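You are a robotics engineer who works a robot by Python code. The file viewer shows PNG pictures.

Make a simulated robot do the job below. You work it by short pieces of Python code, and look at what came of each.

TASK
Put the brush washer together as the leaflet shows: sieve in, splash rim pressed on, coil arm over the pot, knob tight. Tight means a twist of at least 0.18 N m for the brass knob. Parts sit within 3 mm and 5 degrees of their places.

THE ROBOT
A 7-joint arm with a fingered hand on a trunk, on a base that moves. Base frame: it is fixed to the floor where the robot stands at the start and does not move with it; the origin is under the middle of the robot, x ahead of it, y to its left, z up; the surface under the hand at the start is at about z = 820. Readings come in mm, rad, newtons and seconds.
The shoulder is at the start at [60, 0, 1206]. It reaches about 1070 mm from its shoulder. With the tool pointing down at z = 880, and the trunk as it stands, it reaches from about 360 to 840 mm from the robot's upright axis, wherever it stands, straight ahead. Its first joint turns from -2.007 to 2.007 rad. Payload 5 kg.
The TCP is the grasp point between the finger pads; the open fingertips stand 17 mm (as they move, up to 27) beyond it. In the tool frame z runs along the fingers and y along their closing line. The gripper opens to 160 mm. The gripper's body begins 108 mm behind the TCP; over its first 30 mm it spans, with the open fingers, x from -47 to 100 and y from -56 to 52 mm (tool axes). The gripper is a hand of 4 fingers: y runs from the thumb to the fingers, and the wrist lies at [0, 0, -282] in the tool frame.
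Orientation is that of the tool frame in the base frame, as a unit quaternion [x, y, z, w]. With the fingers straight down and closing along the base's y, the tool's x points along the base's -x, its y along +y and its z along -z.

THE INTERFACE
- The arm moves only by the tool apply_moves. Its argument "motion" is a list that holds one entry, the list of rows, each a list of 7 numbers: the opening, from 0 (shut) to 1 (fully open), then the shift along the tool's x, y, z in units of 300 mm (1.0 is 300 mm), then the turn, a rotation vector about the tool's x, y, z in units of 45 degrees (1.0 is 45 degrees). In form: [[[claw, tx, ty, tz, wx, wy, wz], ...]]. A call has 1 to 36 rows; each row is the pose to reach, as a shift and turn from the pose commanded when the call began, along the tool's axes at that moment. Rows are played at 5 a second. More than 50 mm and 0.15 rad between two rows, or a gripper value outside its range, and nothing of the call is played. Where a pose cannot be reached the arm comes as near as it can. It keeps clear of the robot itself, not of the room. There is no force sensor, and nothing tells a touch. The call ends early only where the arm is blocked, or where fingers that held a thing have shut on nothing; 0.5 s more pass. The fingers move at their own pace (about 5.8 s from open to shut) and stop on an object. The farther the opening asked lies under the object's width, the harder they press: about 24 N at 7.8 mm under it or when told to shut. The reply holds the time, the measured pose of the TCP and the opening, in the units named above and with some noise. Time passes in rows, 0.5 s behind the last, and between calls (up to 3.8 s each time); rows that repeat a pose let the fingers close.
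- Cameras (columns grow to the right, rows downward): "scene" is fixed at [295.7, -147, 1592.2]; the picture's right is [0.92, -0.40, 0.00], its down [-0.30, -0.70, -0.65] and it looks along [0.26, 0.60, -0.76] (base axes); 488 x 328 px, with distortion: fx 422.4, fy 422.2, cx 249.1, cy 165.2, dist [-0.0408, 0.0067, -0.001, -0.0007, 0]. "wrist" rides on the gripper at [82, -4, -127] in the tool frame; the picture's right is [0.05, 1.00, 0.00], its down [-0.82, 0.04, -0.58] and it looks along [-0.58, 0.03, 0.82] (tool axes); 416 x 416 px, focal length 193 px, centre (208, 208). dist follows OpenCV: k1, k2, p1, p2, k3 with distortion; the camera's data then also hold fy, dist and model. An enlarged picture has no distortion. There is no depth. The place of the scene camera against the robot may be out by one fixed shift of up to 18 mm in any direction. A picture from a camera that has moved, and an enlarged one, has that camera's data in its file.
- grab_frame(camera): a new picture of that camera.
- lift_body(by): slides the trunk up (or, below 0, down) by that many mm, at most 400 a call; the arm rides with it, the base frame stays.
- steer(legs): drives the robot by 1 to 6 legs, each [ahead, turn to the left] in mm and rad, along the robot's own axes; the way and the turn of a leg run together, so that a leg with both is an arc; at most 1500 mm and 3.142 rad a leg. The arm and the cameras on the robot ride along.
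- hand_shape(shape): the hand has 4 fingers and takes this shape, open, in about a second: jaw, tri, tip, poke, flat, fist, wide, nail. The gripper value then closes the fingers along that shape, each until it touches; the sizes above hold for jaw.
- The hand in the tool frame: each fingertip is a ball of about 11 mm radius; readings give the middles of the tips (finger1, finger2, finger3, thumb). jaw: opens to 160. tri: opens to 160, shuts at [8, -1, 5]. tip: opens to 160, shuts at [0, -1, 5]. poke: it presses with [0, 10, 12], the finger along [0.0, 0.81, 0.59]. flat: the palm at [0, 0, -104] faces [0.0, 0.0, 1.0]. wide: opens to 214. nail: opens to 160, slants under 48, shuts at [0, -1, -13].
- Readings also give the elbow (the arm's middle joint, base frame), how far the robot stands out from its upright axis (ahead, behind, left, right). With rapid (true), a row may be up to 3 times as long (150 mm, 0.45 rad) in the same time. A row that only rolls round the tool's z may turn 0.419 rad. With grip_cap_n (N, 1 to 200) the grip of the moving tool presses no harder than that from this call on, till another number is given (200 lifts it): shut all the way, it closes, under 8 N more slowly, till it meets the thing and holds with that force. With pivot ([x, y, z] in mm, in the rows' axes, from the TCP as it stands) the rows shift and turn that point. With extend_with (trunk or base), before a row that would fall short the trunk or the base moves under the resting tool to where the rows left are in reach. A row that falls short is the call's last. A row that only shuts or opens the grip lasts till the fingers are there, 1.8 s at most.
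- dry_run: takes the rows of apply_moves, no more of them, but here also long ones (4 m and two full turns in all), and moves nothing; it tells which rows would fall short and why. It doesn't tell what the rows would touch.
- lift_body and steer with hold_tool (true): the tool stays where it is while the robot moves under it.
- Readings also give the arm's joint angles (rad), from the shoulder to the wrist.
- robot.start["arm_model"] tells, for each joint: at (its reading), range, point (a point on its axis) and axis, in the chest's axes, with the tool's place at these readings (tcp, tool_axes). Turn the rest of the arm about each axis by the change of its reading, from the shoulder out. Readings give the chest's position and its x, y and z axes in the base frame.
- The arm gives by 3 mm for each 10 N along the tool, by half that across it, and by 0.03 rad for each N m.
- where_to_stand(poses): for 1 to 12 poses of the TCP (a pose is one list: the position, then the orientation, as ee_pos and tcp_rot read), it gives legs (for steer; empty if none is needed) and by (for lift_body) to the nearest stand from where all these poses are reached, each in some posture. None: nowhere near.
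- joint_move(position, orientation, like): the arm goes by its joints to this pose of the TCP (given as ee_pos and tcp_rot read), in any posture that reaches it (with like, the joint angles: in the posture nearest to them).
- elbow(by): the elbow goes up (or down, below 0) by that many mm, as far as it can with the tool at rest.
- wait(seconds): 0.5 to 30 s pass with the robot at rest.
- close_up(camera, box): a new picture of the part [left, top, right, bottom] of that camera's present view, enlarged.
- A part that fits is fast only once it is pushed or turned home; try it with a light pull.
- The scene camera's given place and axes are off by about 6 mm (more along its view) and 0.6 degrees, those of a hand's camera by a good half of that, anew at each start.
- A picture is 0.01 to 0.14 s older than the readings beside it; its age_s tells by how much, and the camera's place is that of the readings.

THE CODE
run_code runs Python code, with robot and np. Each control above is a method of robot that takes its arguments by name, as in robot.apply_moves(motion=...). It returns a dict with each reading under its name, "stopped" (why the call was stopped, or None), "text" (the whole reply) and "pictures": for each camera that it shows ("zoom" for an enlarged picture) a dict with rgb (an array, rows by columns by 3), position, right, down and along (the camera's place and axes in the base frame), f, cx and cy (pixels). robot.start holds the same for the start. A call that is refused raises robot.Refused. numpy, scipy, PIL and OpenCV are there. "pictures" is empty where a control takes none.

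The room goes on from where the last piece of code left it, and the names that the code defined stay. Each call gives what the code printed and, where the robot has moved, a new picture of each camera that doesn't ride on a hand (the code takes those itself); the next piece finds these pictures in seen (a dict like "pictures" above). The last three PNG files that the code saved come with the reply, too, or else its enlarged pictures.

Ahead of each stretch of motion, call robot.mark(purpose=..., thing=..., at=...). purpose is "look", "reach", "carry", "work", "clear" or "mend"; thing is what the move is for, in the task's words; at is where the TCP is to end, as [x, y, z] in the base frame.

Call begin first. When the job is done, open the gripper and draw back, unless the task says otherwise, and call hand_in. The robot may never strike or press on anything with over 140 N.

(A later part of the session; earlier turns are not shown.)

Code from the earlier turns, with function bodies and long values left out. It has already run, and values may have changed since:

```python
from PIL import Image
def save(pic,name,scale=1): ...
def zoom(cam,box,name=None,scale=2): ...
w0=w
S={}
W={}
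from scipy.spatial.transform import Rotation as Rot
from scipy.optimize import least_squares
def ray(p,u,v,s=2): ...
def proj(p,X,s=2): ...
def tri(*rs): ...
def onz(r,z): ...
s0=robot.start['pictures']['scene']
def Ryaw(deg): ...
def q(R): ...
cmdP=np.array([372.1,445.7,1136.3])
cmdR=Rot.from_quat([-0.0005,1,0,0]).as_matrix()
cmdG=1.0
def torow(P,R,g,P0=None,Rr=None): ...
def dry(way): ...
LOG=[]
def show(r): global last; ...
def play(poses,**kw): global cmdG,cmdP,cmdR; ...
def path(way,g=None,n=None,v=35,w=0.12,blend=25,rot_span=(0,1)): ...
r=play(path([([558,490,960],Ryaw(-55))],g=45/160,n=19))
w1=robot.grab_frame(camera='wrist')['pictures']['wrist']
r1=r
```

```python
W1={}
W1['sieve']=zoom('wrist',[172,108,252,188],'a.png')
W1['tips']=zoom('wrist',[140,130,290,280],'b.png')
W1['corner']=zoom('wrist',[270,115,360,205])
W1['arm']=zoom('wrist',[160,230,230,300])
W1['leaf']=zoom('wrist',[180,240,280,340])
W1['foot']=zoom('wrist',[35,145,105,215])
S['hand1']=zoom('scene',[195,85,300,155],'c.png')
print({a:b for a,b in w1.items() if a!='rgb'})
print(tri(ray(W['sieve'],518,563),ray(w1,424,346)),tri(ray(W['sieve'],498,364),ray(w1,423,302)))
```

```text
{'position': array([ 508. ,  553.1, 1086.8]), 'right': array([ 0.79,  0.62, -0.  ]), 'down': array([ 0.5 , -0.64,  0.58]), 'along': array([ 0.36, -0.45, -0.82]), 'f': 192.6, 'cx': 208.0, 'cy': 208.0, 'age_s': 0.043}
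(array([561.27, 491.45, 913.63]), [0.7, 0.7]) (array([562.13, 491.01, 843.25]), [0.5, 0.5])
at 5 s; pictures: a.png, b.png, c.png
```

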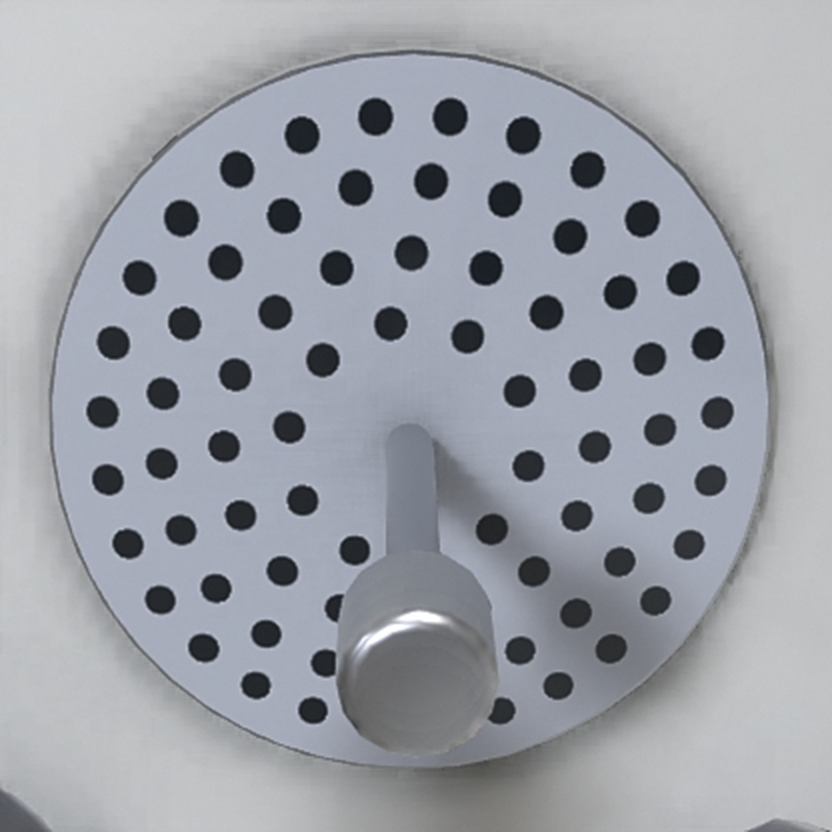

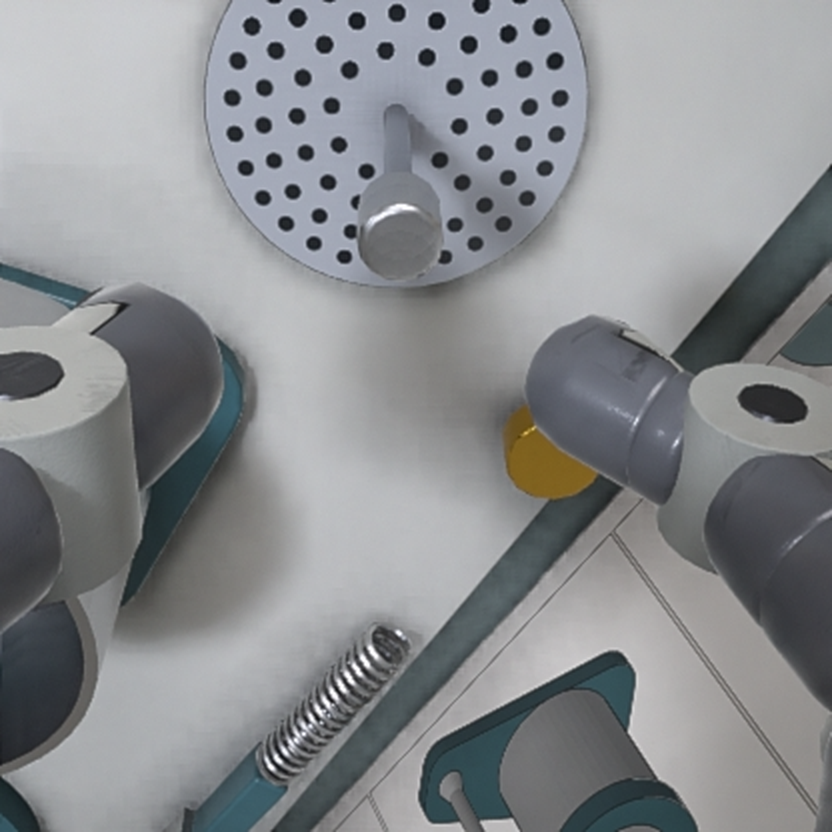

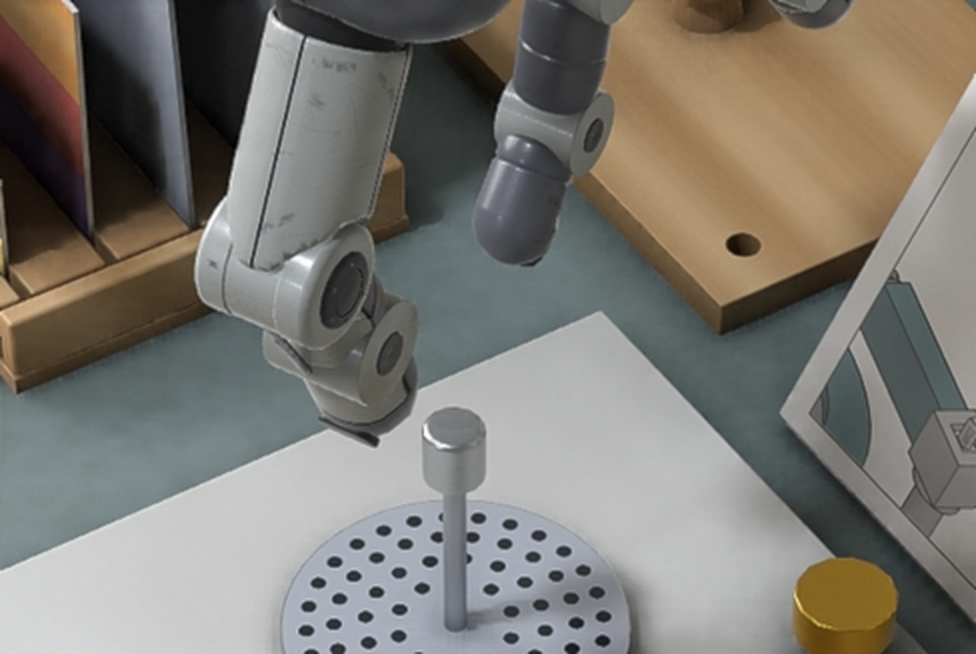

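```python
save(W1['corner'],'a.png',2);save(W1['arm'],'b.png',2);save(W1['leaf'],'c.png',2)
```

```text
at 5 s; pictures: a.png, b.png, c.png
```

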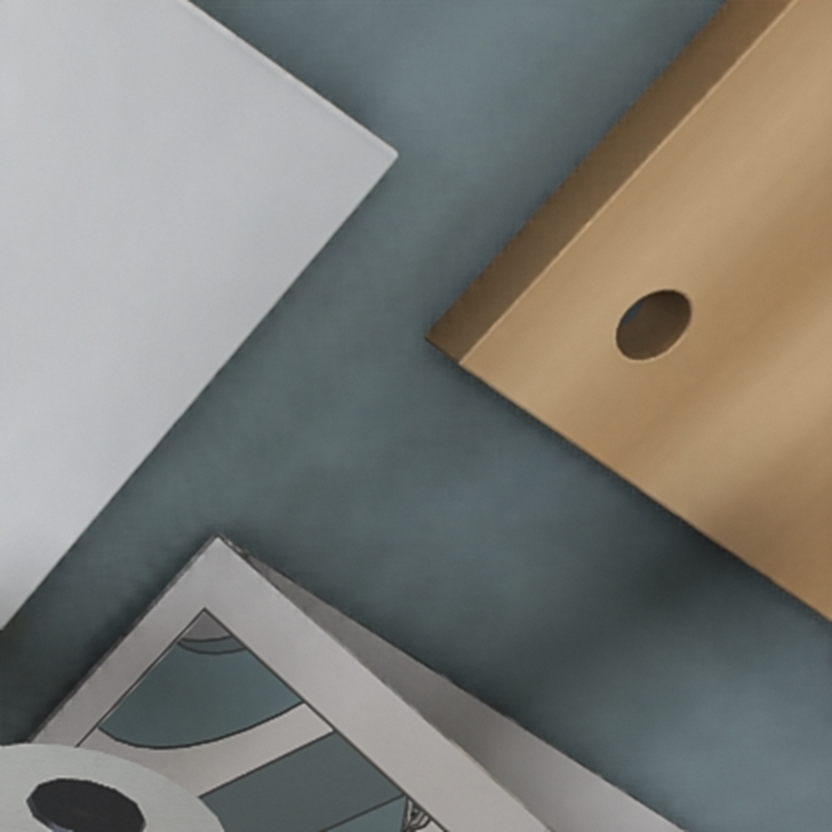

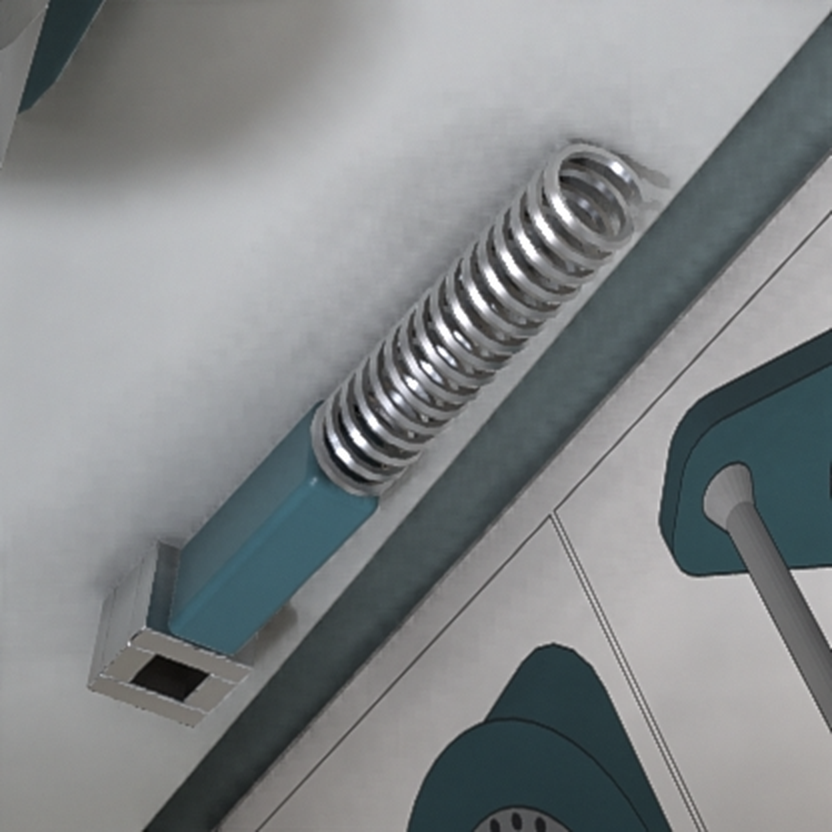

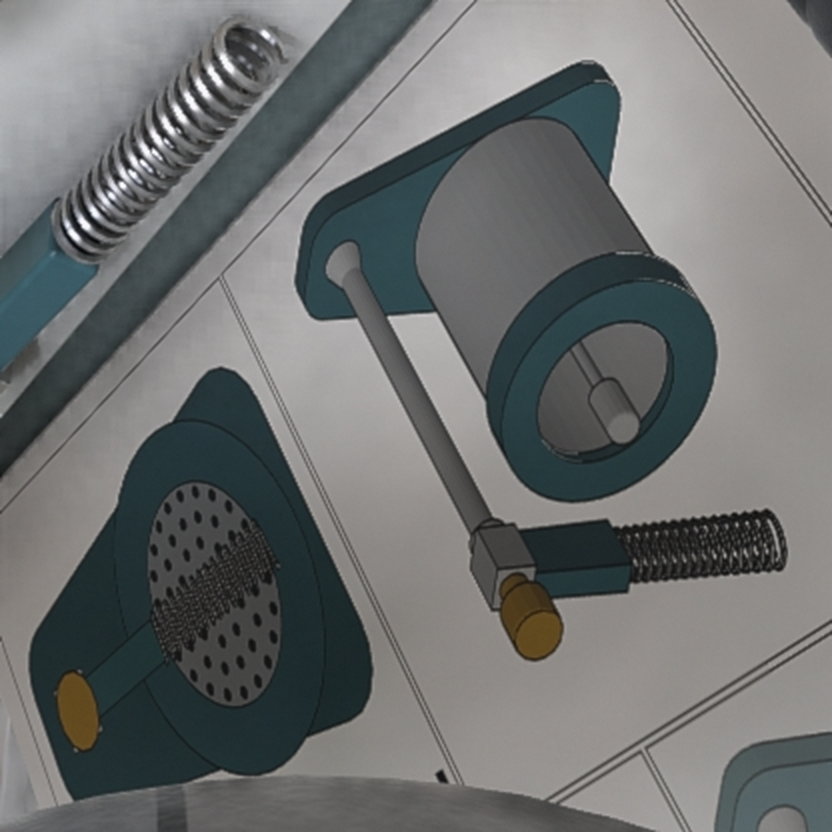

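```python
save(W['wide'],'a.png',2);save(W['leaf2'],'b.png',2);save(S['leaf3'],'c.png',2)
```

```text
at 5 s; pictures: a.png, b.png, c.png
```

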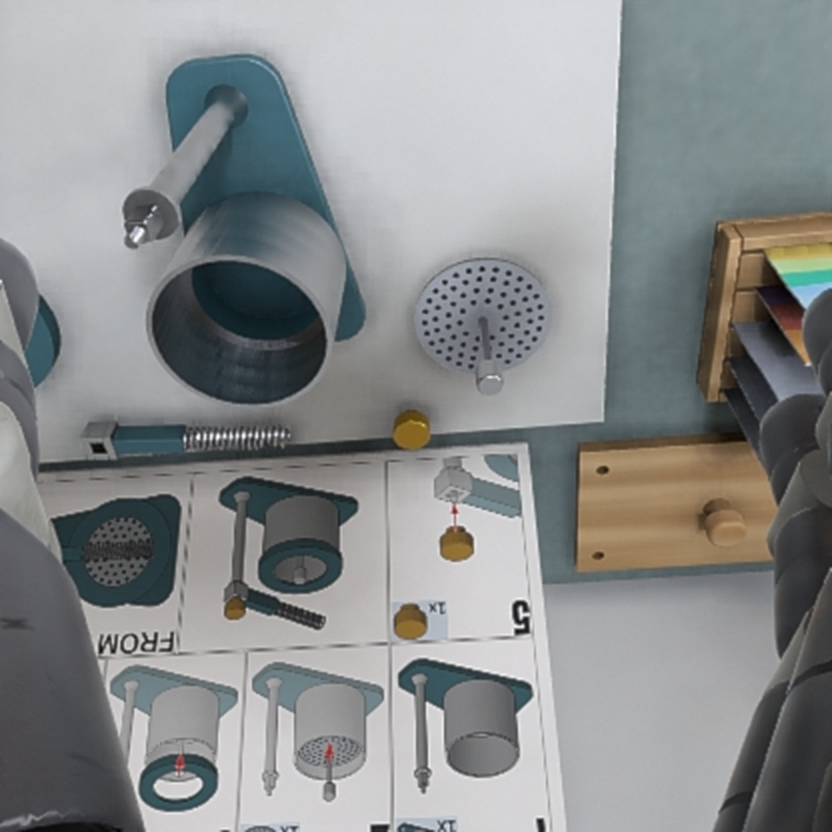

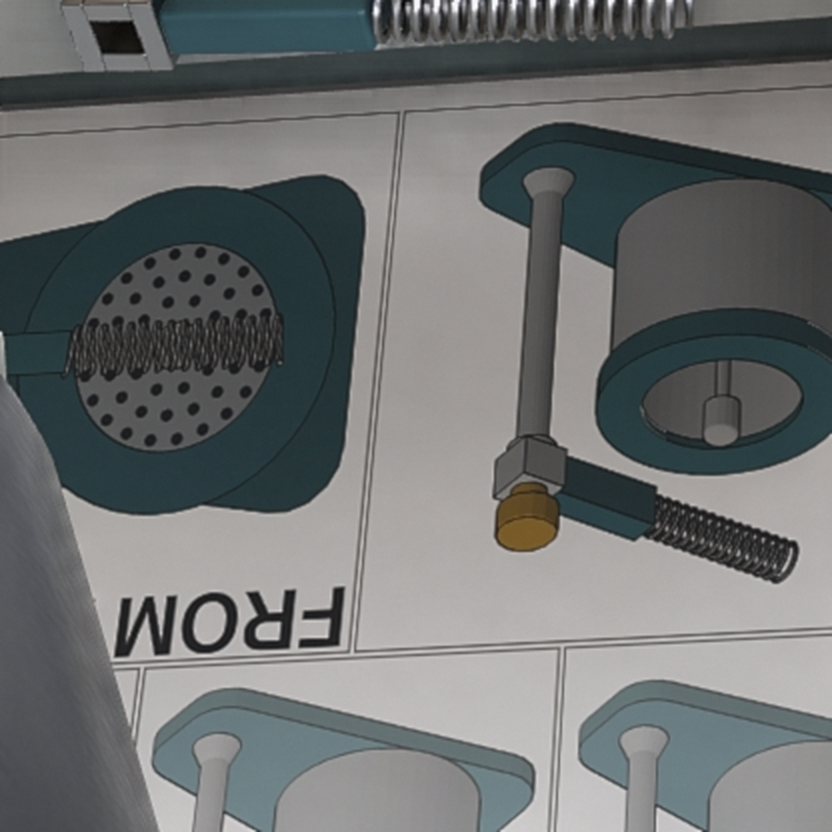

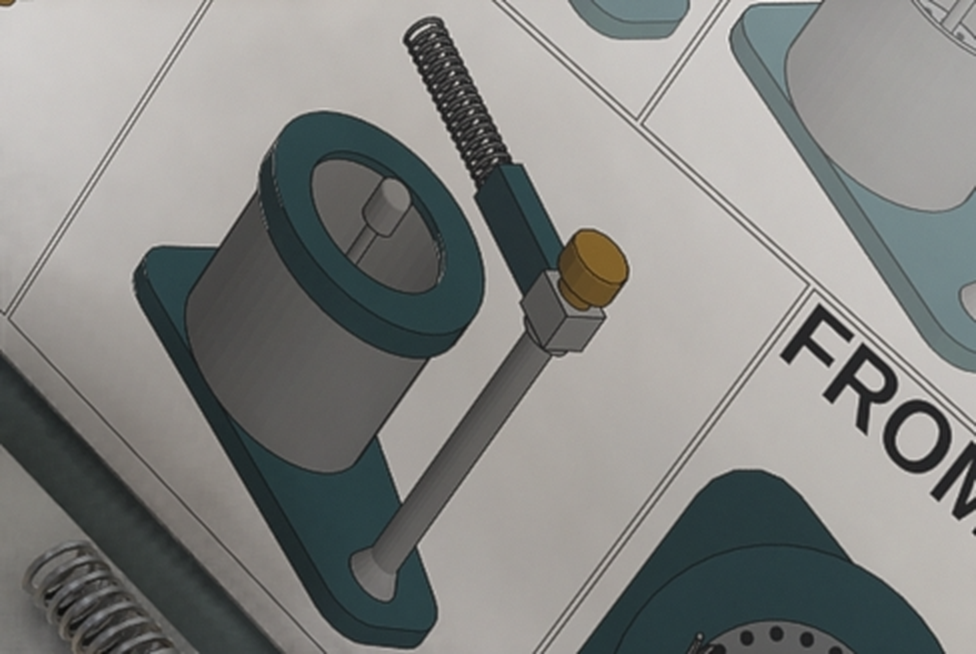

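```python
from scipy.ndimage import map_coordinates, gaussian_filter
OBS={
'stud top':[(S['stud'],471,219),(W['stud'],215,607)],
'post foot':[(S['post'],357,482),(W['stud'],501,198)],
'sieve top':[(S['sieve'],313,118),(W['sieve'],518,564),(W1['sieve'],418,693)],
'sieve foot':[(S['sieve'],315,349),(W['sieve'],498,365),(W1['sieve'],410,446)],
'knob top':[(S['sieve'],770,313),(W['sieve'],284,711)],
'hole':[(S['arm'],668,527),(W['arm'],152,489),(W1['arm'],170,677)],
'blk c1':[(S['arm'],682,467),(W['arm'],211,520),(W1['arm'],251,669)],
'blk c2':[(S['arm'],748,550),(W['arm'],120,522),(W1['arm'],195,726)],
'blk c3':[(S['arm'],657,592),(W['arm'],97,457),(W1['arm'],88,686)],
'blk c4':[(S['arm'],590,508),(W['arm'],189,455),(W1['arm'],144,626)],
'leaf corner':[(S['sieve'],694,102),(W['sieve'],633,739),(W1['corner'],218,538)],
'frame corner':[(S['sieve'],728,102),(W['sieve'],599,766),(W1['corner'],205,608)],
'matA':[(S['hand1'],602,311),(W['wide'],604,421),(W1['corner'],398,155)],
'woodhole':[(S['hand1'],743,244),(W['wide'],602,470),(W1['corner'],654,324)],
'T1':[(S['arm'],664,294),(W['arm'],437,563),(W1['arm'],553,513)],
'T2':[(S['leaf3'],7,316),(W['sieve'],208,789),(W1['tips'],613,534)],
'pknob':[(S['leaf3'],600,257),(W['leaf2'],525,533),(W1['leaf'],539,636)],
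'T3':[(S['leaf3'],811,288),(W['leaf2'],352,652)],
'T4':[(S['leaf3'],640,119),(W['leaf2'],562,648),(W1['leaf'],644,750)],
'matB':[(s0,268,344),(w0,516,171)],
}
def isS(p): return abs(p['position'][2]-1592.2)<0.5
def vkey(p): return tuple(np.round(p['position'],1))+tuple(np.round(p['right'],3))
def corr(p,c,pv=None):
    M=np.stack([p['right'],p['down'],p['along']],1); U,_,Vt=np.linalg.svd(M);M=U@Vt
    o=dict(p)
    if isS(p): d=c[:6]; pos=p['position']+d[:3]
    else:
        d=c[6:12].copy()
        if pv is not None and vkey(p) in pv: d=d+pv[vkey(p)]
        pos=p['position']+M@d[:3]
    M=M@Rot.from_rotvec(np.radians(d[3:])).as_matrix()
    o.update(position=pos,right=M[:,0],down=M[:,1],along=M[:,2]);return o
def tool2base(r,x): return np.array(r['ee_pos'])+Rot.from_quat(r['tcp_rot']).as_matrix()@np.array(x,float)
def snap(p,pts,nrm,rng=6,s=2,sig=0.7):
    im=gaussian_filter(p['rgb'].astype(float),(sig,sig,0)); ts=np.arange(-rng,rng+.01,0.25);out=[];st=[]
    for a,n in zip(pts,nrm):
        q_=(a+ts[:,None]*n)/s-0.5
        v=np.stack([map_coordinates(im[...,c],[q_[:,1],q_[:,0]],order=1,mode='nearest') for c in range(3)],1)
        v=gaussian_filter(v,(3,0),mode='nearest')
        g=np.linalg.norm(np.gradient(v,axis=0),axis=1);k=np.argmax(g);out.append(a+ts[k]*n);st.append(g[k]*(0<k<len(ts)-1))
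    return np.array(out),np.array(st)
def ballpts(p,c,r,a0,a1,rng=8):
    an=np.radians(np.linspace(a0,a1,14));n=np.stack([np.cos(an),np.sin(an)],1)
    return snap(p,np.array(c)+r*n,n,rng)[0]
def cone(p,pts):
    D=np.array([ray(p,*a)[1] for a in pts]);a=np.linalg.lstsq(D,np.ones(len(D)),rcond=None)[0]
    ang=np.arccos(1/np.linalg.norm(a));a/=np.linalg.norm(a)
    return proj(p,p['position']+100*a)[0],ang,np.std(np.arccos(D@a))*p['f']*2
Xf=tool2base(r1,[0,32,6.1])
for p,c,rr,a0,a1 in((W1['tips'],(595,388),69,130,240),(S['hand1'],(512,227),39,75,200)):
    pts=ballpts(p,c,rr,a0,a1);uv,ang,sd=cone(p,pts);print(uv,proj(p,Xf),np.sin(ang)*np.linalg.norm(Xf-p['position']),sd)
KNOWN=[(W1['tips'],*cone(W1['tips'],ballpts(W1['tips'],(595,388),69,130,240))[0],Xf,0.7),(S['hand1'],512,227,Xf,0.7)]
def bundle(verbose=True,useknown=True):
    global CAL,PV,PT
    names=list(OBS);views=sorted({vkey(o[0]) for k in names for o in OBS[k] if not isS(o[0])})
    X0=np.array([tri(*[ray(*o) for o in OBS[k]])[0] for k in names])
    def un(x): return x[:12],{v:x[12+6*i:18+6*i] for i,v in enumerate(views)},x[12+6*len(views):].reshape(-1,3)
    def f(x,rep=False):
        c,pv,X=un(x);res=[c/np.array([11]*3+[.45]*3+[2,2,3]+[.25]*3)];cache={}
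        for v in views: res.append(pv[v]/np.array([.3]*3+[.07]*3))
        for k,Xk in zip(names,X):
            e=[]
            for p,u,v in OBS[k]:
                if id(p) not in cache: cache[id(p)]=corr(p,c,pv)
                d=proj(cache[id(p)],Xk)[0]-[u,v];res.append(d/1.2);e.append(round(float(np.linalg.norm(d)),1))
            if rep: print(k,Xk,e)
        for a,b in VERT: res.append((X[names.index(a)]-X[names.index(b)])[:2]/0.3)
        for p,u,v,Xk,sg in KNOWN:
            pc=corr(p,c);d=(proj(pc,Xk)[0]-[u,v])/2/p['f']*np.dot(Xk-pc['position'],pc['along'])
            if useknown: res.append(d/sg)
            if rep: print('known mm',d)
        return np.concatenate(res)
    sol=least_squares(f,np.r_[np.zeros(12+6*len(views)),X0.ravel()],loss='soft_l1',f_scale=2)
    CAL,PV,X=un(sol.x);PT=dict(zip(names,X))
    sd=np.sqrt(np.diag(np.linalg.inv(sol.jac.T@sol.jac)))
    print('cal',CAL,'\nsd',sd[:12],'pt sd',sd[12+6*len(views):][:9])
    if verbose: f(sol.x,True);print(list(PV.values()))
VERT=[('stud top','post foot'),('sieve top','sieve foot')]
bundle(False,False);print(PT['sieve top'],PT['stud top']);bundle()
def C(p): return corr(p,CAL,PV)
```

```text
[598.03 388.97] [[602.28 372.81]] 10.525348163574469 0.43011628847218214
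[520.51 217.31] [[530.53 211.27]] 11.60544141116421 0.8875129068289415
cal [-3.91  2.94 -6.33  0.4   0.47  0.12 -0.67 -0.36 -1.15  0.32 -0.01 -0.09] 
sd [2.47 2.76 3.43 0.14 0.18 0.18 1.2  1.61 2.31 0.1  0.14 0.18] pt sd [0.94 0.75 2.67 0.92 0.8  2.84 1.07 1.07 2.69]
[561.52 490.39 909.6 ] [ 426.01  335.7  1007.5 ]
cal [-4.78  1.6  -5.03  0.44  0.51  0.12  0.43 -0.73 -1.5   0.28 -0.03 -0.05] 
sd [2.32 2.65 2.47 0.14 0.16 0.15 0.7  0.7  1.07 0.1  0.12 0.16] pt sd [0.76 0.59 1.22 0.76 0.66 1.35 0.64 0.61 1.04]
stud top [ 426.28  336.19 1006.97] [0.7, 0.7]
post foot [426.33 336.12 842.08] [0.3, 0.3]
sieve top [562.37 491.23 909.08] [1.1, 0.3, 0.4]
sieve foot [562.45 491.41 836.87] [0.2, 0.1, 0.4]
knob top [652.56 447.76 852.98] [0.2, 0.2]
hole [679.17 220.57 850.72] [0.6, 1.5, 0.8]
blk c1 [689.22 231.73 850.55] [1.1, 3.3, 1.3]
blk c2 [690.91 210.19 850.38] [1.0, 0.7, 0.9]
blk c3 [669.39 208.98 850.49] [0.1, 1.0, 0.7]
blk c4 [667.7  230.71 850.53] [0.8, 1.9, 1.3]
leaf corner [680.25 537.57 826.7 ] [0.3, 0.7, 0.3]
frame corner [684.61 529.03 832.57] [0.0, 0.7, 0.4]
matA [649.17 588.86 832.78] [0.7, 1.1, 0.3]
woodhole [697.81 597.7  833.42] [0.4, 0.9, 0.2]
T1 [719.34 279.29 832.04] [0.4, 0.7, 0.1]
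T2 [698.37 429.6  832.66] [0.2, 1.2, 1.8]
pknob [765.69 326.36 924.65] [1.1, 0.7, 1.6]
T3 [783.37 288.29 945.64] [1.0, 1.2]
T4 [777.45 338.56 947.15] [1.4, 0.8, 0.6]
matB [303.09 535.11 836.88] [0.2, 0.1]
known mm [-0.01 -0.78]
known mm [ 0.74 -0.5 ]
[array([-0.05,  0.14, -0.03, -0.01, -0.06,  0.01]), array([ 0.06, -0.03,  0.03,  0.01,  0.05, -0.01])]
at 5 s; pictures: none, as the robot has not moved
```

```python
from PIL import ImageDraw
def circ(c,r,an): an=np.radians(an);return np.array(c)+r*np.stack([np.cos(an),np.sin(an),0*an],1)
def edgepts(p,c,r,a0=0,a1=360,n=48,rng=5,thr=0.5):
    an=np.linspace(a0,a1,n,endpoint=False);pc=C(p)
    a=proj(pc,circ(c,r,an));t=proj(pc,circ(c,r,an+1))-a;t/=np.linalg.norm(t,axis=1)[:,None]
    nr=np.stack([t[:,1],-t[:,0]],1);H,Wd=p['rgb'].shape[:2]
    ok=(a[:,0]>8)&(a[:,1]>8)&(a[:,0]<2*Wd-8)&(a[:,1]<2*H-8)
    e,s=snap(p,a[ok],nr[ok],rng);return e[s>thr]
def fitcirc(obs,x0,z=None,r=None):
    rays=[ray(C(p),*a) for p,pts in obs for a in pts]
    def f(x):
        zz=x[2] if z is None else z;rr=x[3] if r is None else r
        return np.r_[[np.linalg.norm(onz(R_,zz)[:2]-x[:2])-rr for R_ in rays],x[2]-zz,x[3]-rr]
    s=least_squares(f,np.array(x0,float),loss='cauchy',f_scale=0.3);return s.x,round(float(np.median(abs(s.fun))),2)
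def overlay(p,curves,name,crop=None,col='red'):
    im=Image.fromarray(p['rgb'].astype(np.uint8));im=im.resize((im.width*2,im.height*2),Image.LANCZOS);d=ImageDraw.Draw(im)
    for cv in curves:
        a=proj(C(p),cv)-0.5
        if len(a)==1: u,v=a[0];d.line([u-5,v,u+5,v],fill=col);d.line([u,v-5,u,v+5],fill=col)
        else: d.line([tuple(x) for x in a],fill=col)
    im.save(name)
A=np.linspace(0,360,73)
pi_,e=fitcirc([(S['pot'],[(244,222),(490,34),(742,228),(500,418)]),(W['pot'],[(122,490),(350,306),(648,550),(425,738)])],[530,360,920,45])
pi_,e=fitcirc([(p,edgepts(p,pi_[:3],pi_[3])) for p in(S['pot'],W['pot'])],pi_);print('pot inner',pi_,e)
po,e=fitcirc([(p,edgepts(p,pi_[:3],pi_[3]+3)) for p in(S['pot'],W['pot'])],pi_);print('pot outer',po,e)
le,e=fitcirc([(S['pot'],[(301,343),(350,282),(485,240),(620,283),(680,350)]),(W['pot'],[(241,360),(290,467),(380,528),(475,546),(580,519),(622,470)])],[530,360,870,38])
print('ledge',le,e)
pb,e=fitcirc([(S['post'],[(500,345),(545,418),(620,459),(690,468),(780,448),(840,400)]),(W['pot'],[(440,97),(330,121),(560,123),(640,180)])],[530,360,840,48]);print('pot bottom',pb,e)
sv,e=fitcirc([(W1['sieve'],[(54,410),(410,54),(766,410),(420,768)])],[562,491,837,43],z=837);print('sieve',sv,e)
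ro,e=fitcirc([(S['ring'],[(175,290),(445,46),(790,350),(515,602),(680,140),(250,480)])],[580,150,845,55],z=845);print('ring outer',ro,e)
ri,e=fitcirc([(S['ring'],[(288,290),(460,141),(674,340),(505,494)])],[580,150,845,35],z=845);print('ring inner',ri,e)
overlay(S['pot'],[circ(x[:3],x[3],A) for x in(pi_,po,le,pb)],'a.png')
overlay(W['pot'],[circ(x[:3],x[3],A) for x in(pi_,po,le,pb)],'b.png')
overlay(S['ring'],[circ(x[:3],x[3],A) for x in(ro,ri,ro-[0,0,14,0])],'c.png')
```

```text
pot inner [525.51 351.11 922.85  46.91] 0.1
pot outer [525.51 351.14 922.87  50.05] 0.14
ledge [525.42 351.29 867.58  39.96] 0.13
pot bottom [525.87 351.85 842.16  50.14] 0.04
sieve [562.59 491.24 837.    45.  ] 0.17
ring outer [586.03 151.07 845.    55.05] 0.03
ring inner [585.9  151.01 845.    34.79] 0.19
at 5 s; pictures: a.png, b.png, c.png
```

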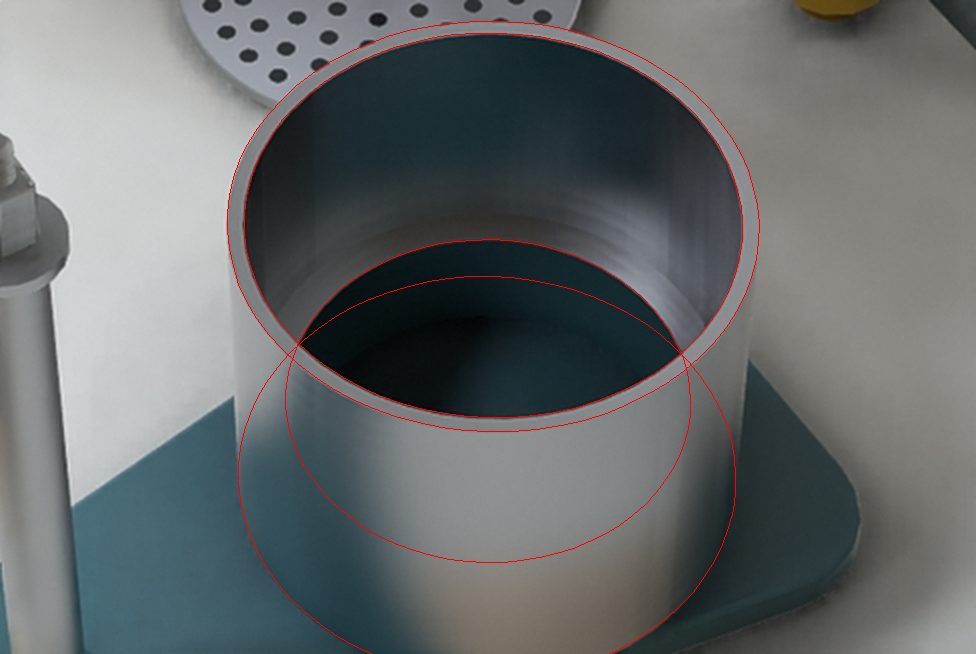

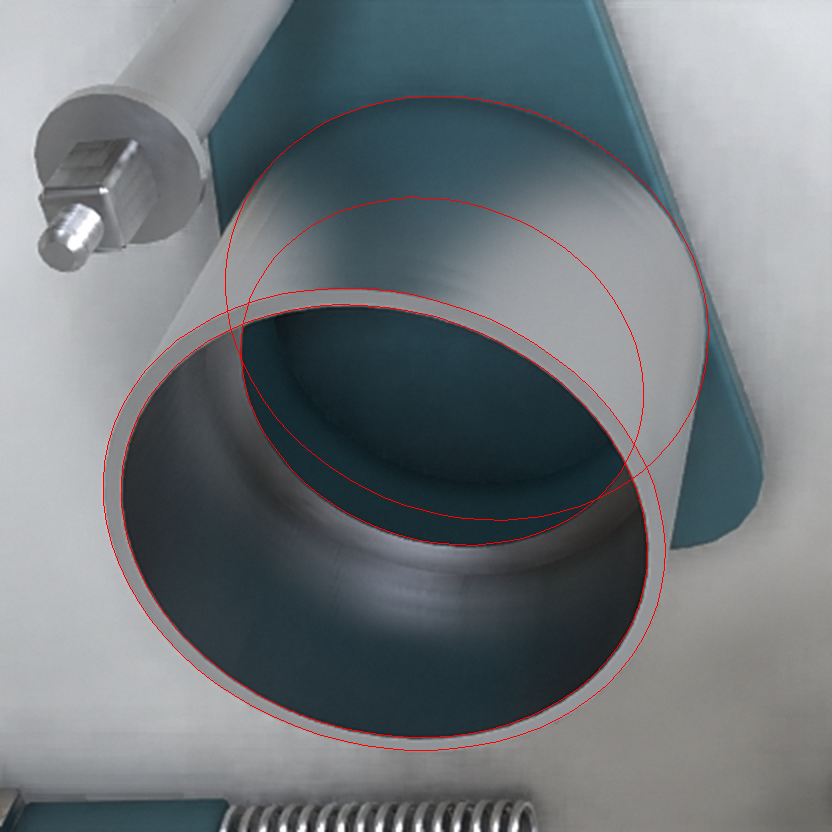

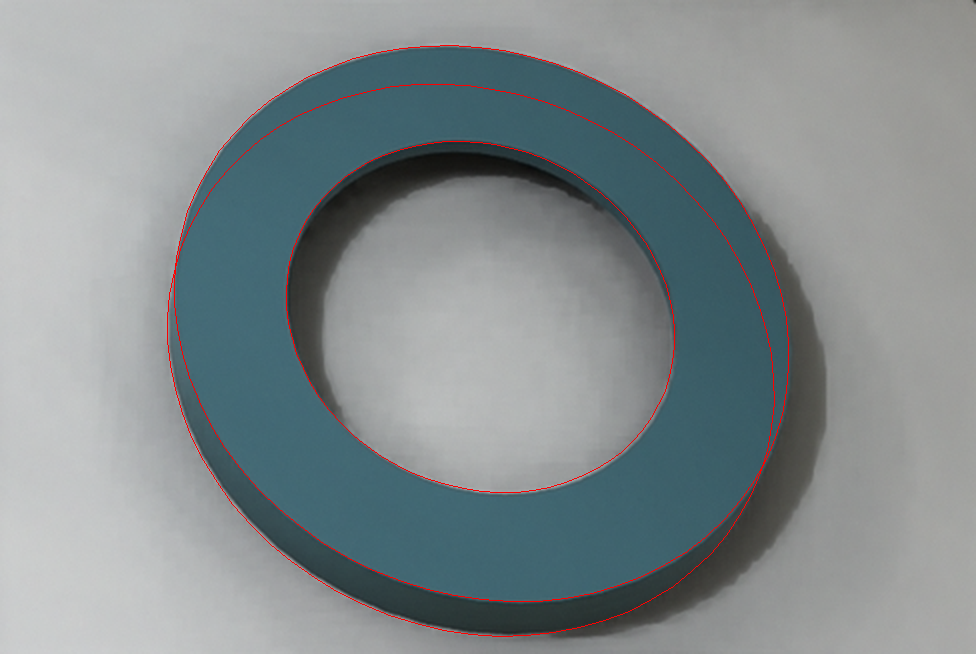

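```python
def err(): return np.array(last['ee_pos'])-cmdP
def toolcoords(X,r=None):
    r=r or last
    return Rot.from_quat(r['tcp_rot']).as_matrix().T@(np.array(X)-r['ee_pos'])
tgt=np.array([563.3,491.9,906])
robot.mark(purpose='reach',thing='sieve',at=tgt.tolist())
r2=play(path([(tgt-err(),Ryaw(-55))],g=30/160,n=5))
W2={}
W2['tips']=zoom('wrist',[150,120,270,240],'a.png')
S['hand2']=zoom('scene',[200,105,290,165],'b.png')
print(toolcoords(PT['sieve top']),proj(C(W2['tips']),PT['sieve top']),proj(C(W2['tips']),PT['sieve foot']))
```

```text
stopped None t 6.3 pos [562.5, 492.4, 906.7] err [ 0.6 -0.2  0.1] roterr(deg,base) [0.   0.   0.08] w 28.5
  tips [[29.8, 121.1, -11.5], [-0.2, 25.9, 5.6], [-30.0, 121.0, -10.2], [-0.2, -27.1, 3.8]] q [-0.707, 1.038, 0.129, 1.112, -0.452, 1.175, -0.091] chest [-0.5, 0.4, 1205.5]
[-0.89 -0.78 -2.38] [[388.76 576.16]] [[394.78 321.64]]
at 6 s; pictures: scene, a.png, b.png
```

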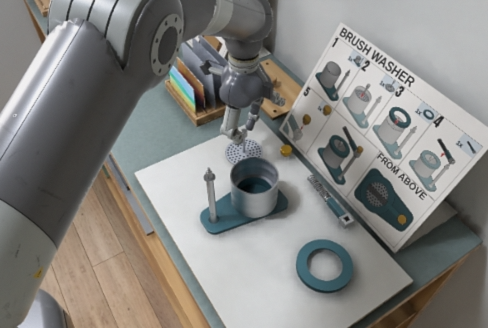

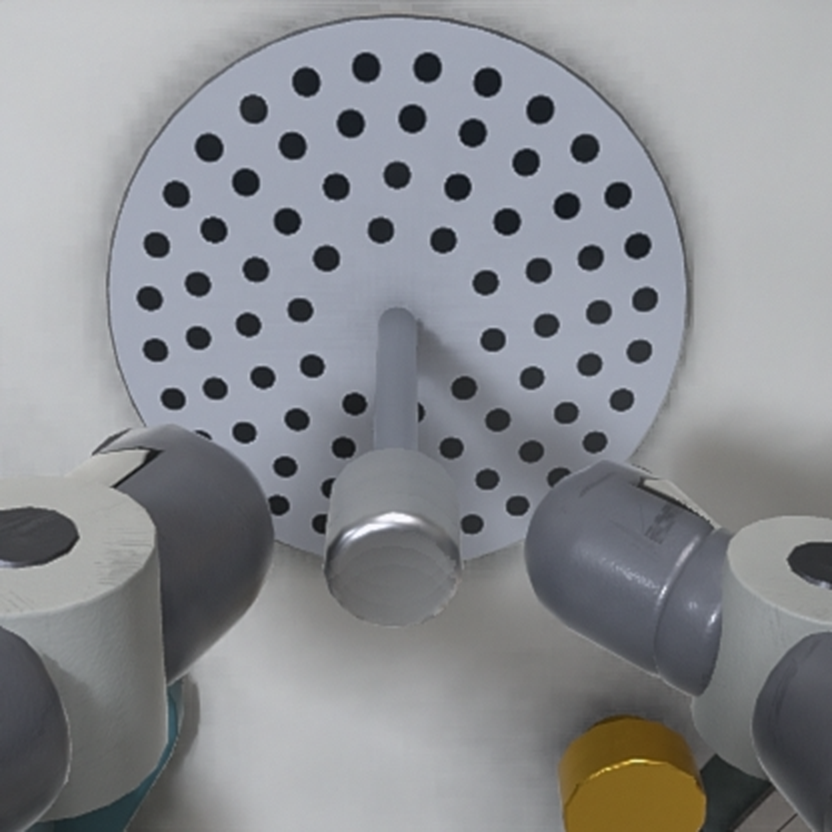

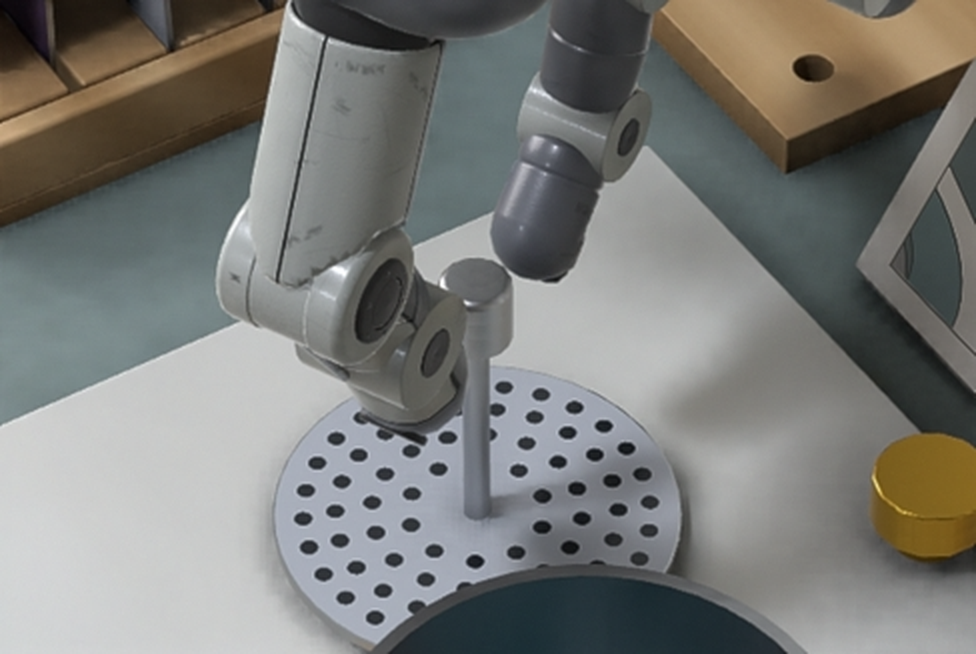

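```python
OBS['sieve top'].append((W2['tips'],392,573));OBS['sieve foot'].append((W2['tips'],398,325))
r=play([(cmdP,cmdR,0.0)]*2,grip_cap_n=15)
zoom('wrist',[150,120,270,240],'a.png');
```

```text
stopped None t 8.0 pos [562.4, 492.6, 906.9] err [0.5 0.  0.3] roterr(deg,base) [0.   0.   0.23] w 11.8
  tips [[29.8, 106.6, -0.5], [0.7, 15.0, 6.0], [-29.9, 107.3, -0.4], [0.3, -17.9, 4.0]] q [-0.707, 1.038, 0.129, 1.114, -0.452, 1.171, -0.091] chest [-0.5, 0.4, 1205.5]
at 8 s; pictures: scene, a.png
```

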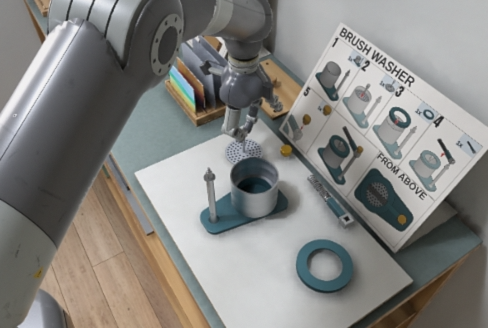

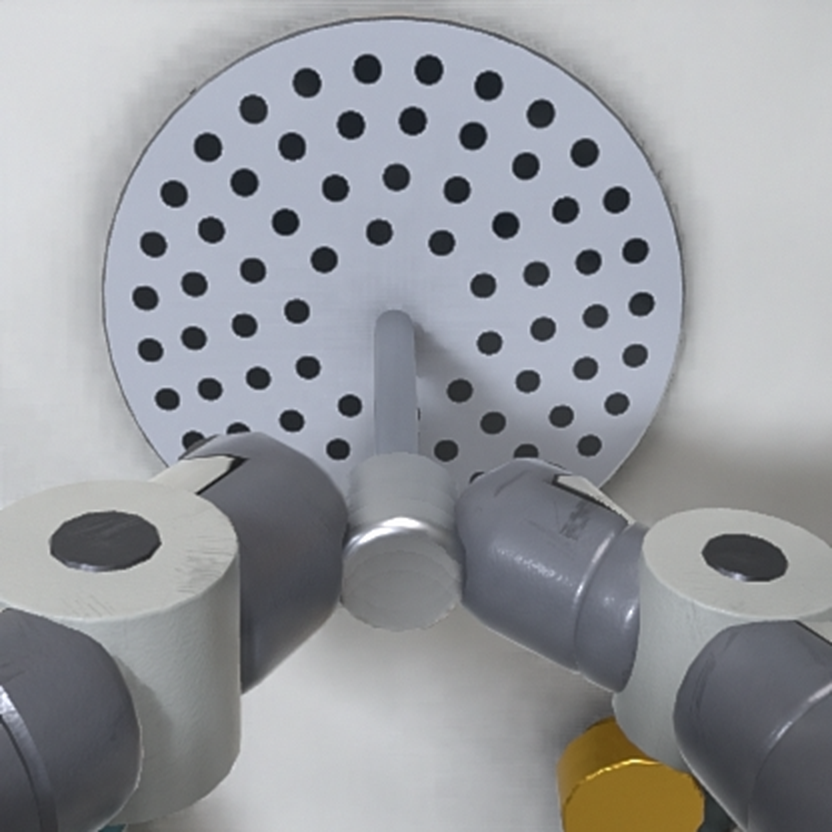

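```python
POT=np.array([525.5,351.2,922.9])
robot.mark(purpose='carry',thing='sieve',at=[526.5,352,940])
e=err()
r3=play(path([cmdP+[0,0,112],[530,366,1018],(np.array([526.3,352.2,1003])-e,Ryaw(-55))],v=32,blend=22))
W3={}
W3['tips']=zoom('wrist',[145,105,275,235],'a.png')
w3=robot.grab_frame(camera='wrist')['pictures']['wrist'];save(w3,'c.png',2)
S['hand3']=zoom('scene',[205,130,310,200],'b.png')
```

```text
stopped None t 10.9 pos [526.4, 351.4, 1002.2] err [ 0.6 -0.8 -0.5] roterr(deg,base) [0.   0.   0.23] w 10.9
  tips [[30.8, 102.5, 2.0], [0.7, 15.0, 6.0], [-30.5, 103.1, 2.0], [0.3, -17.9, 4.0]] q [-0.543, 0.611, 0.14, 1.646, -0.38, 1.04, -0.173] chest [-0.5, 0.3, 1205.5]
at 11 s; pictures: scene, a.png, c.png, b.png
```

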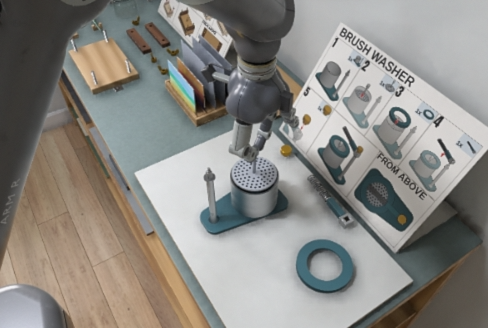

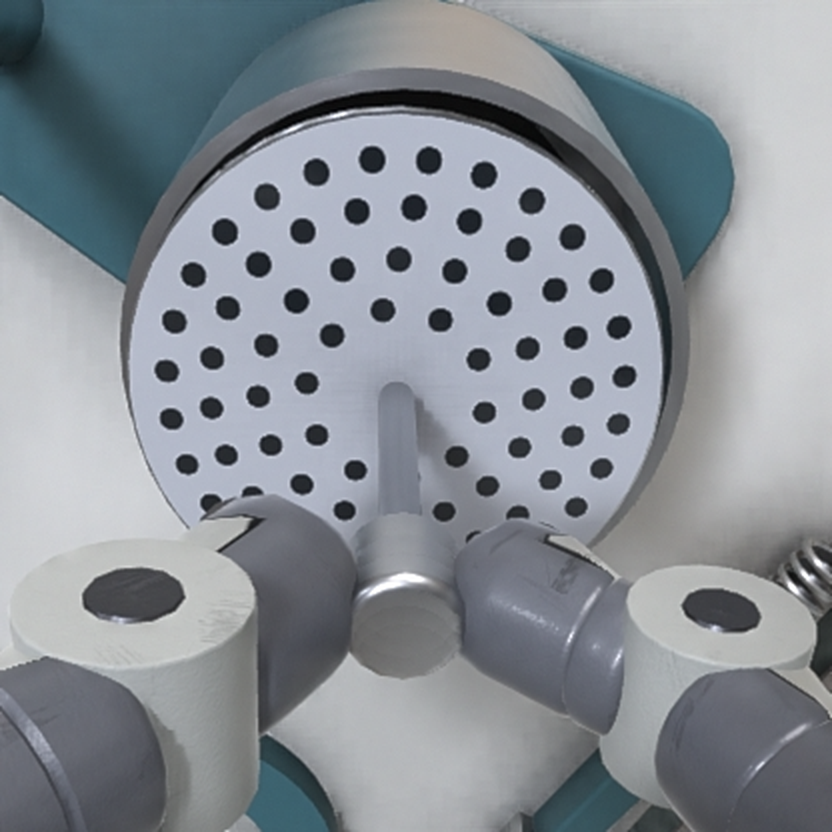

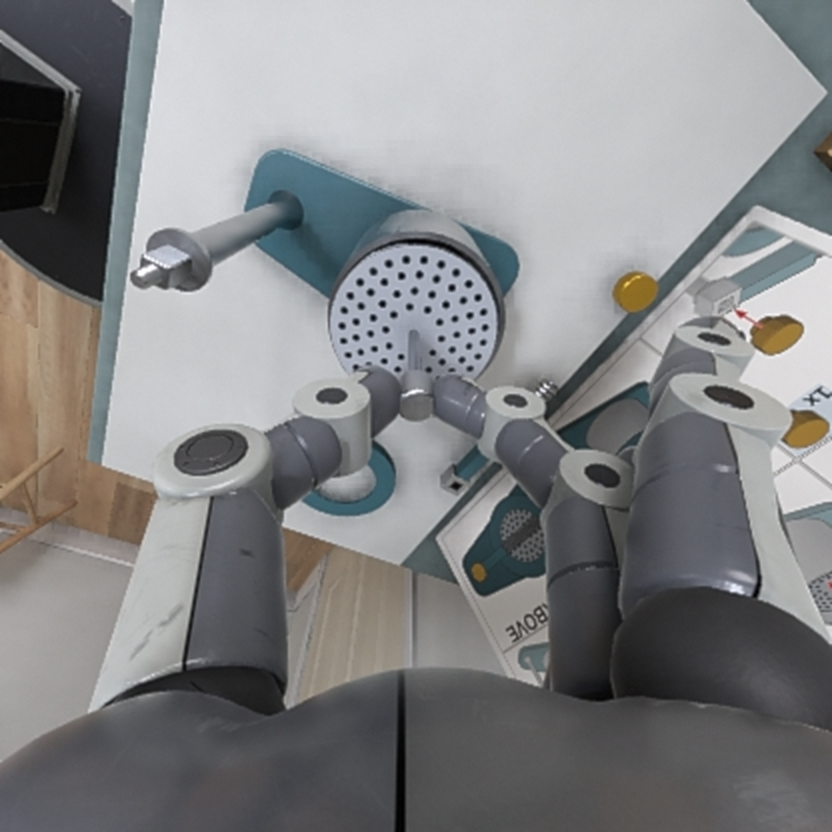

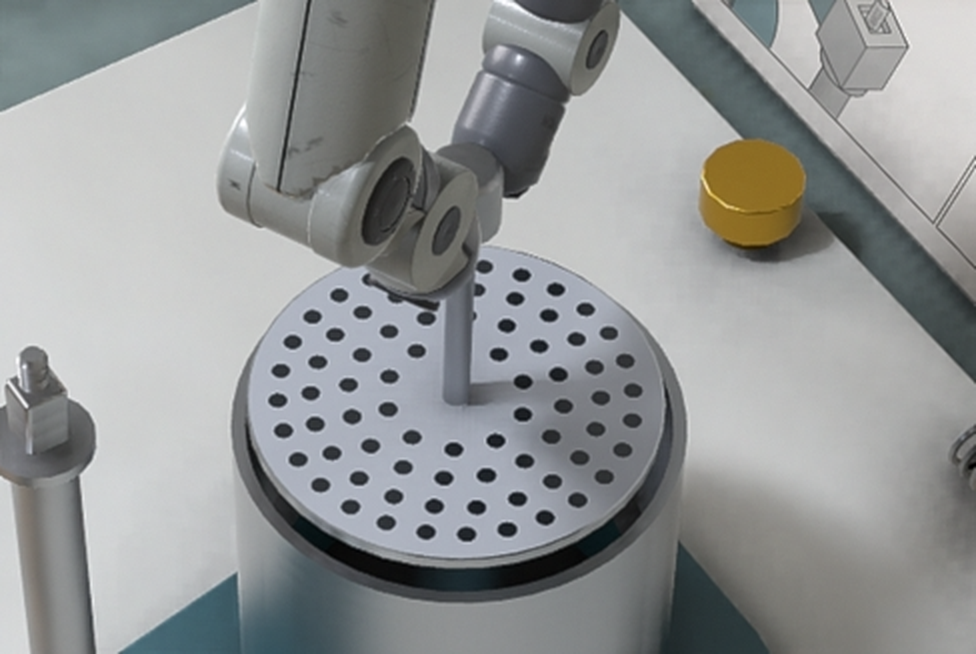

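```python
W3['stud']=zoom('wrist',[58,70,158,170],'a.png')
W3['stud2']=zoom('wrist',[52,98,122,168])
W3['knob']=zoom('wrist',[295,85,395,185],'b.png')
W3['ring']=zoom('wrist',[148,200,258,310],'c.png')
d,e=fitcirc([(W3['tips'],[(130,380),(400,112),(663,375),(160,490),(620,520)]),(S['hand3'],[(248,405),(665,405),(460,559),(500,246)])],[525,351,932,45]);print(d,e)
p3,e=fitcirc([(W3['tips'],[(120,345),(400,68),(689,350)])],po,z=922.9);print(p3,e)
print(tri(ray(C(W3['tips']),397,397),ray(C(S['hand3']),456,396)),tri(ray(C(W3['tips']),406,628),ray(C(S['hand3']),465,168)))
```

```text
[524.49 350.19 933.1   44.96] 0.09
[526.05 350.61 922.9   49.88] 0.0
(array([524.39, 350.25, 932.97]), [0.4, 0.4]) (array([ 525.62,  351.11, 1003.95]), [0.3, 0.3])
at 11 s; pictures: a.png, b.png, c.png
```

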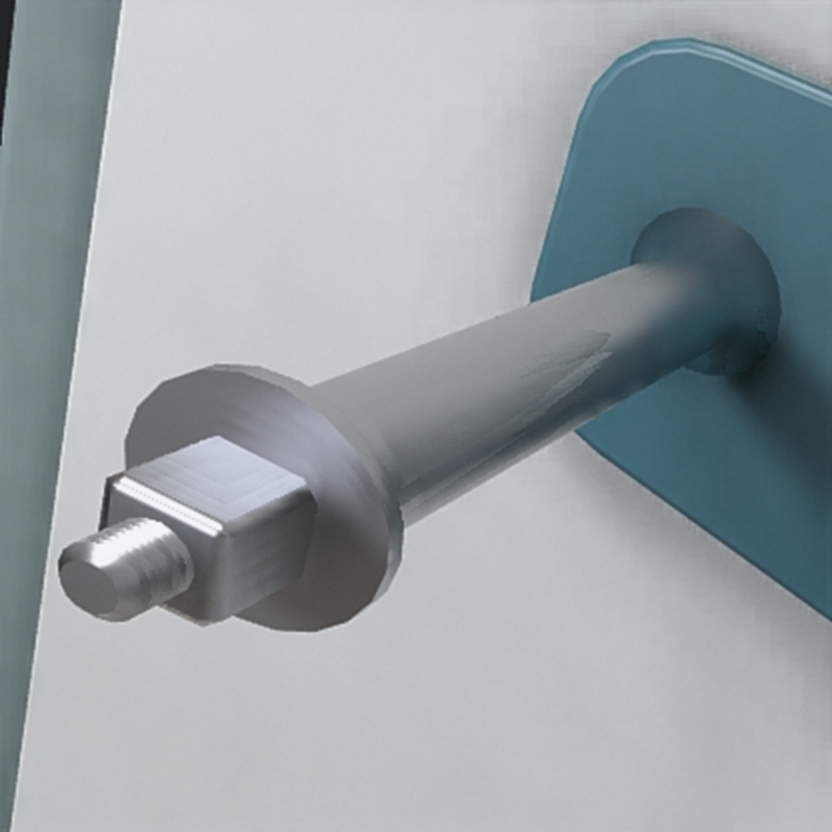

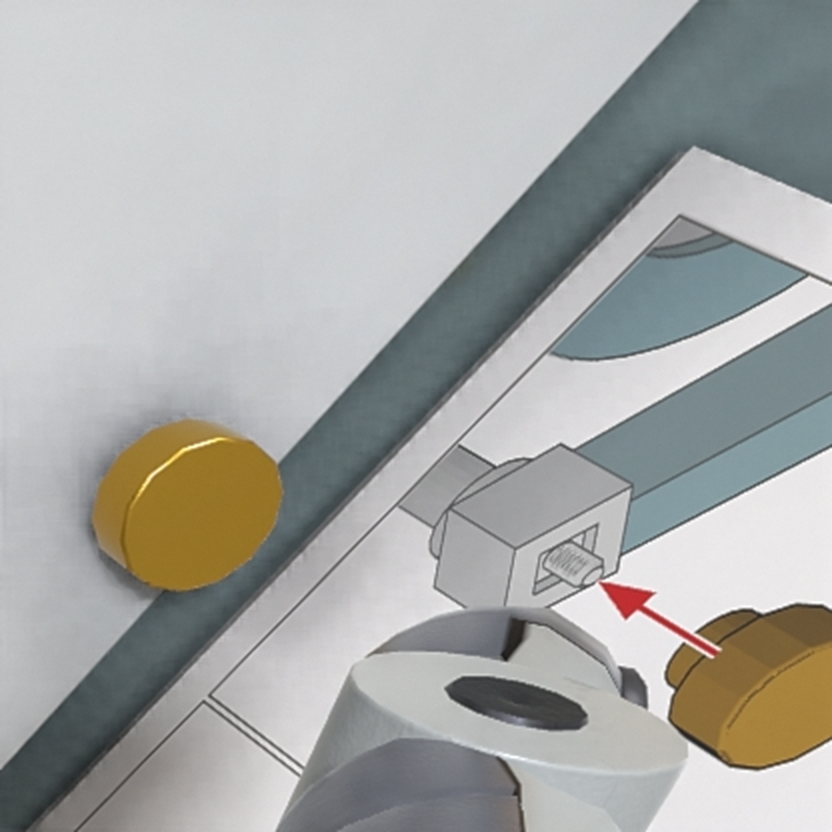

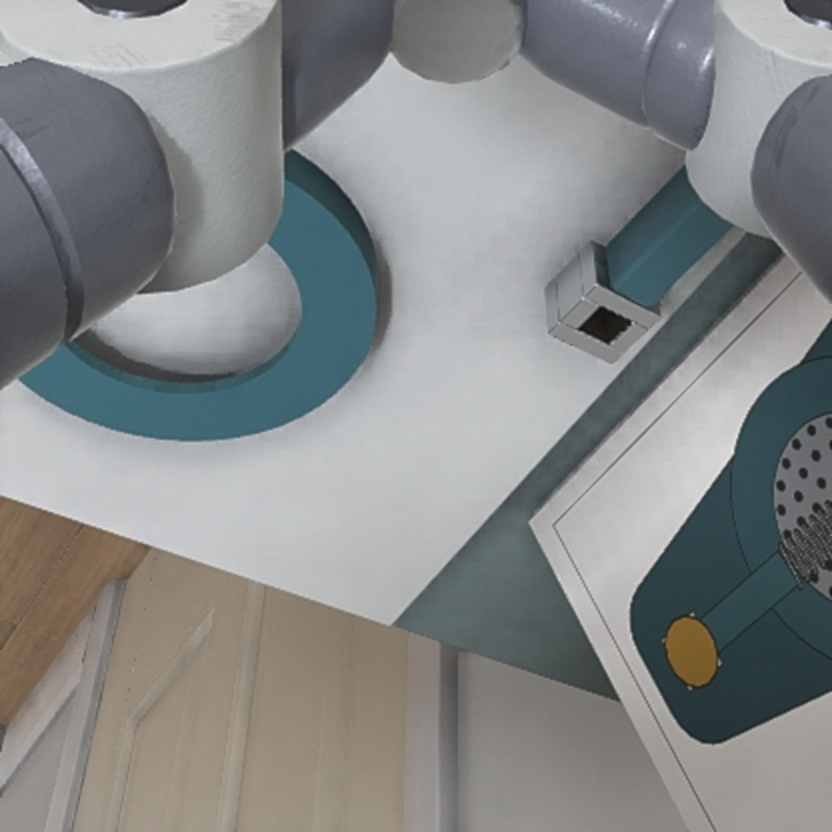

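```python
OBS['stud top'].append((W3['stud'],88,587));OBS['post foot'].append((W3['stud'],705,292))
OBS['knob top'].append((W3['knob'],204,514));OBS['leaf corner'].append((W3['knob'],694,147));OBS['frame corner'].append((W3['knob'],680,215));OBS['T2'].append((W3['knob'],207,699))
OBS['hole'].append((W3['ring'],605,325));OBS['blk c2'].append((W3['ring'],613,364));OBS['blk c1'].append((W3['ring'],659,316));OBS['blk c3'].append((W3['ring'],549,333))
P=cmdP+[1.3,0.7,0]
ps=[(P+[0,0,-dz],cmdR,0.0) for dz in(1.5,5,11,22,36,49,57,61,62.5)]
r4=play(ps)
W4={};W4['tips']=zoom('wrist',[130,105,290,265],'a.png')
S['hand4']=zoom('scene',[205,145,310,215],'b.png')
```

```text
stopped None t 13.1 pos [527.1, 352.7, 941.0] err [ 0.  -0.2  0.8] roterr(deg,base) [0.   0.   0.23] w 10.9
  tips [[30.8, 102.5, 2.0], [0.7, 15.0, 6.0], [-30.5, 103.1, 2.0], [0.3, -17.9, 4.0]] q [-0.548, 0.71, 0.131, 1.658, -0.361, 0.911, -0.12] chest [-0.8, 0.2, 1205.6]
at 13 s; pictures: scene, a.png, b.png
```

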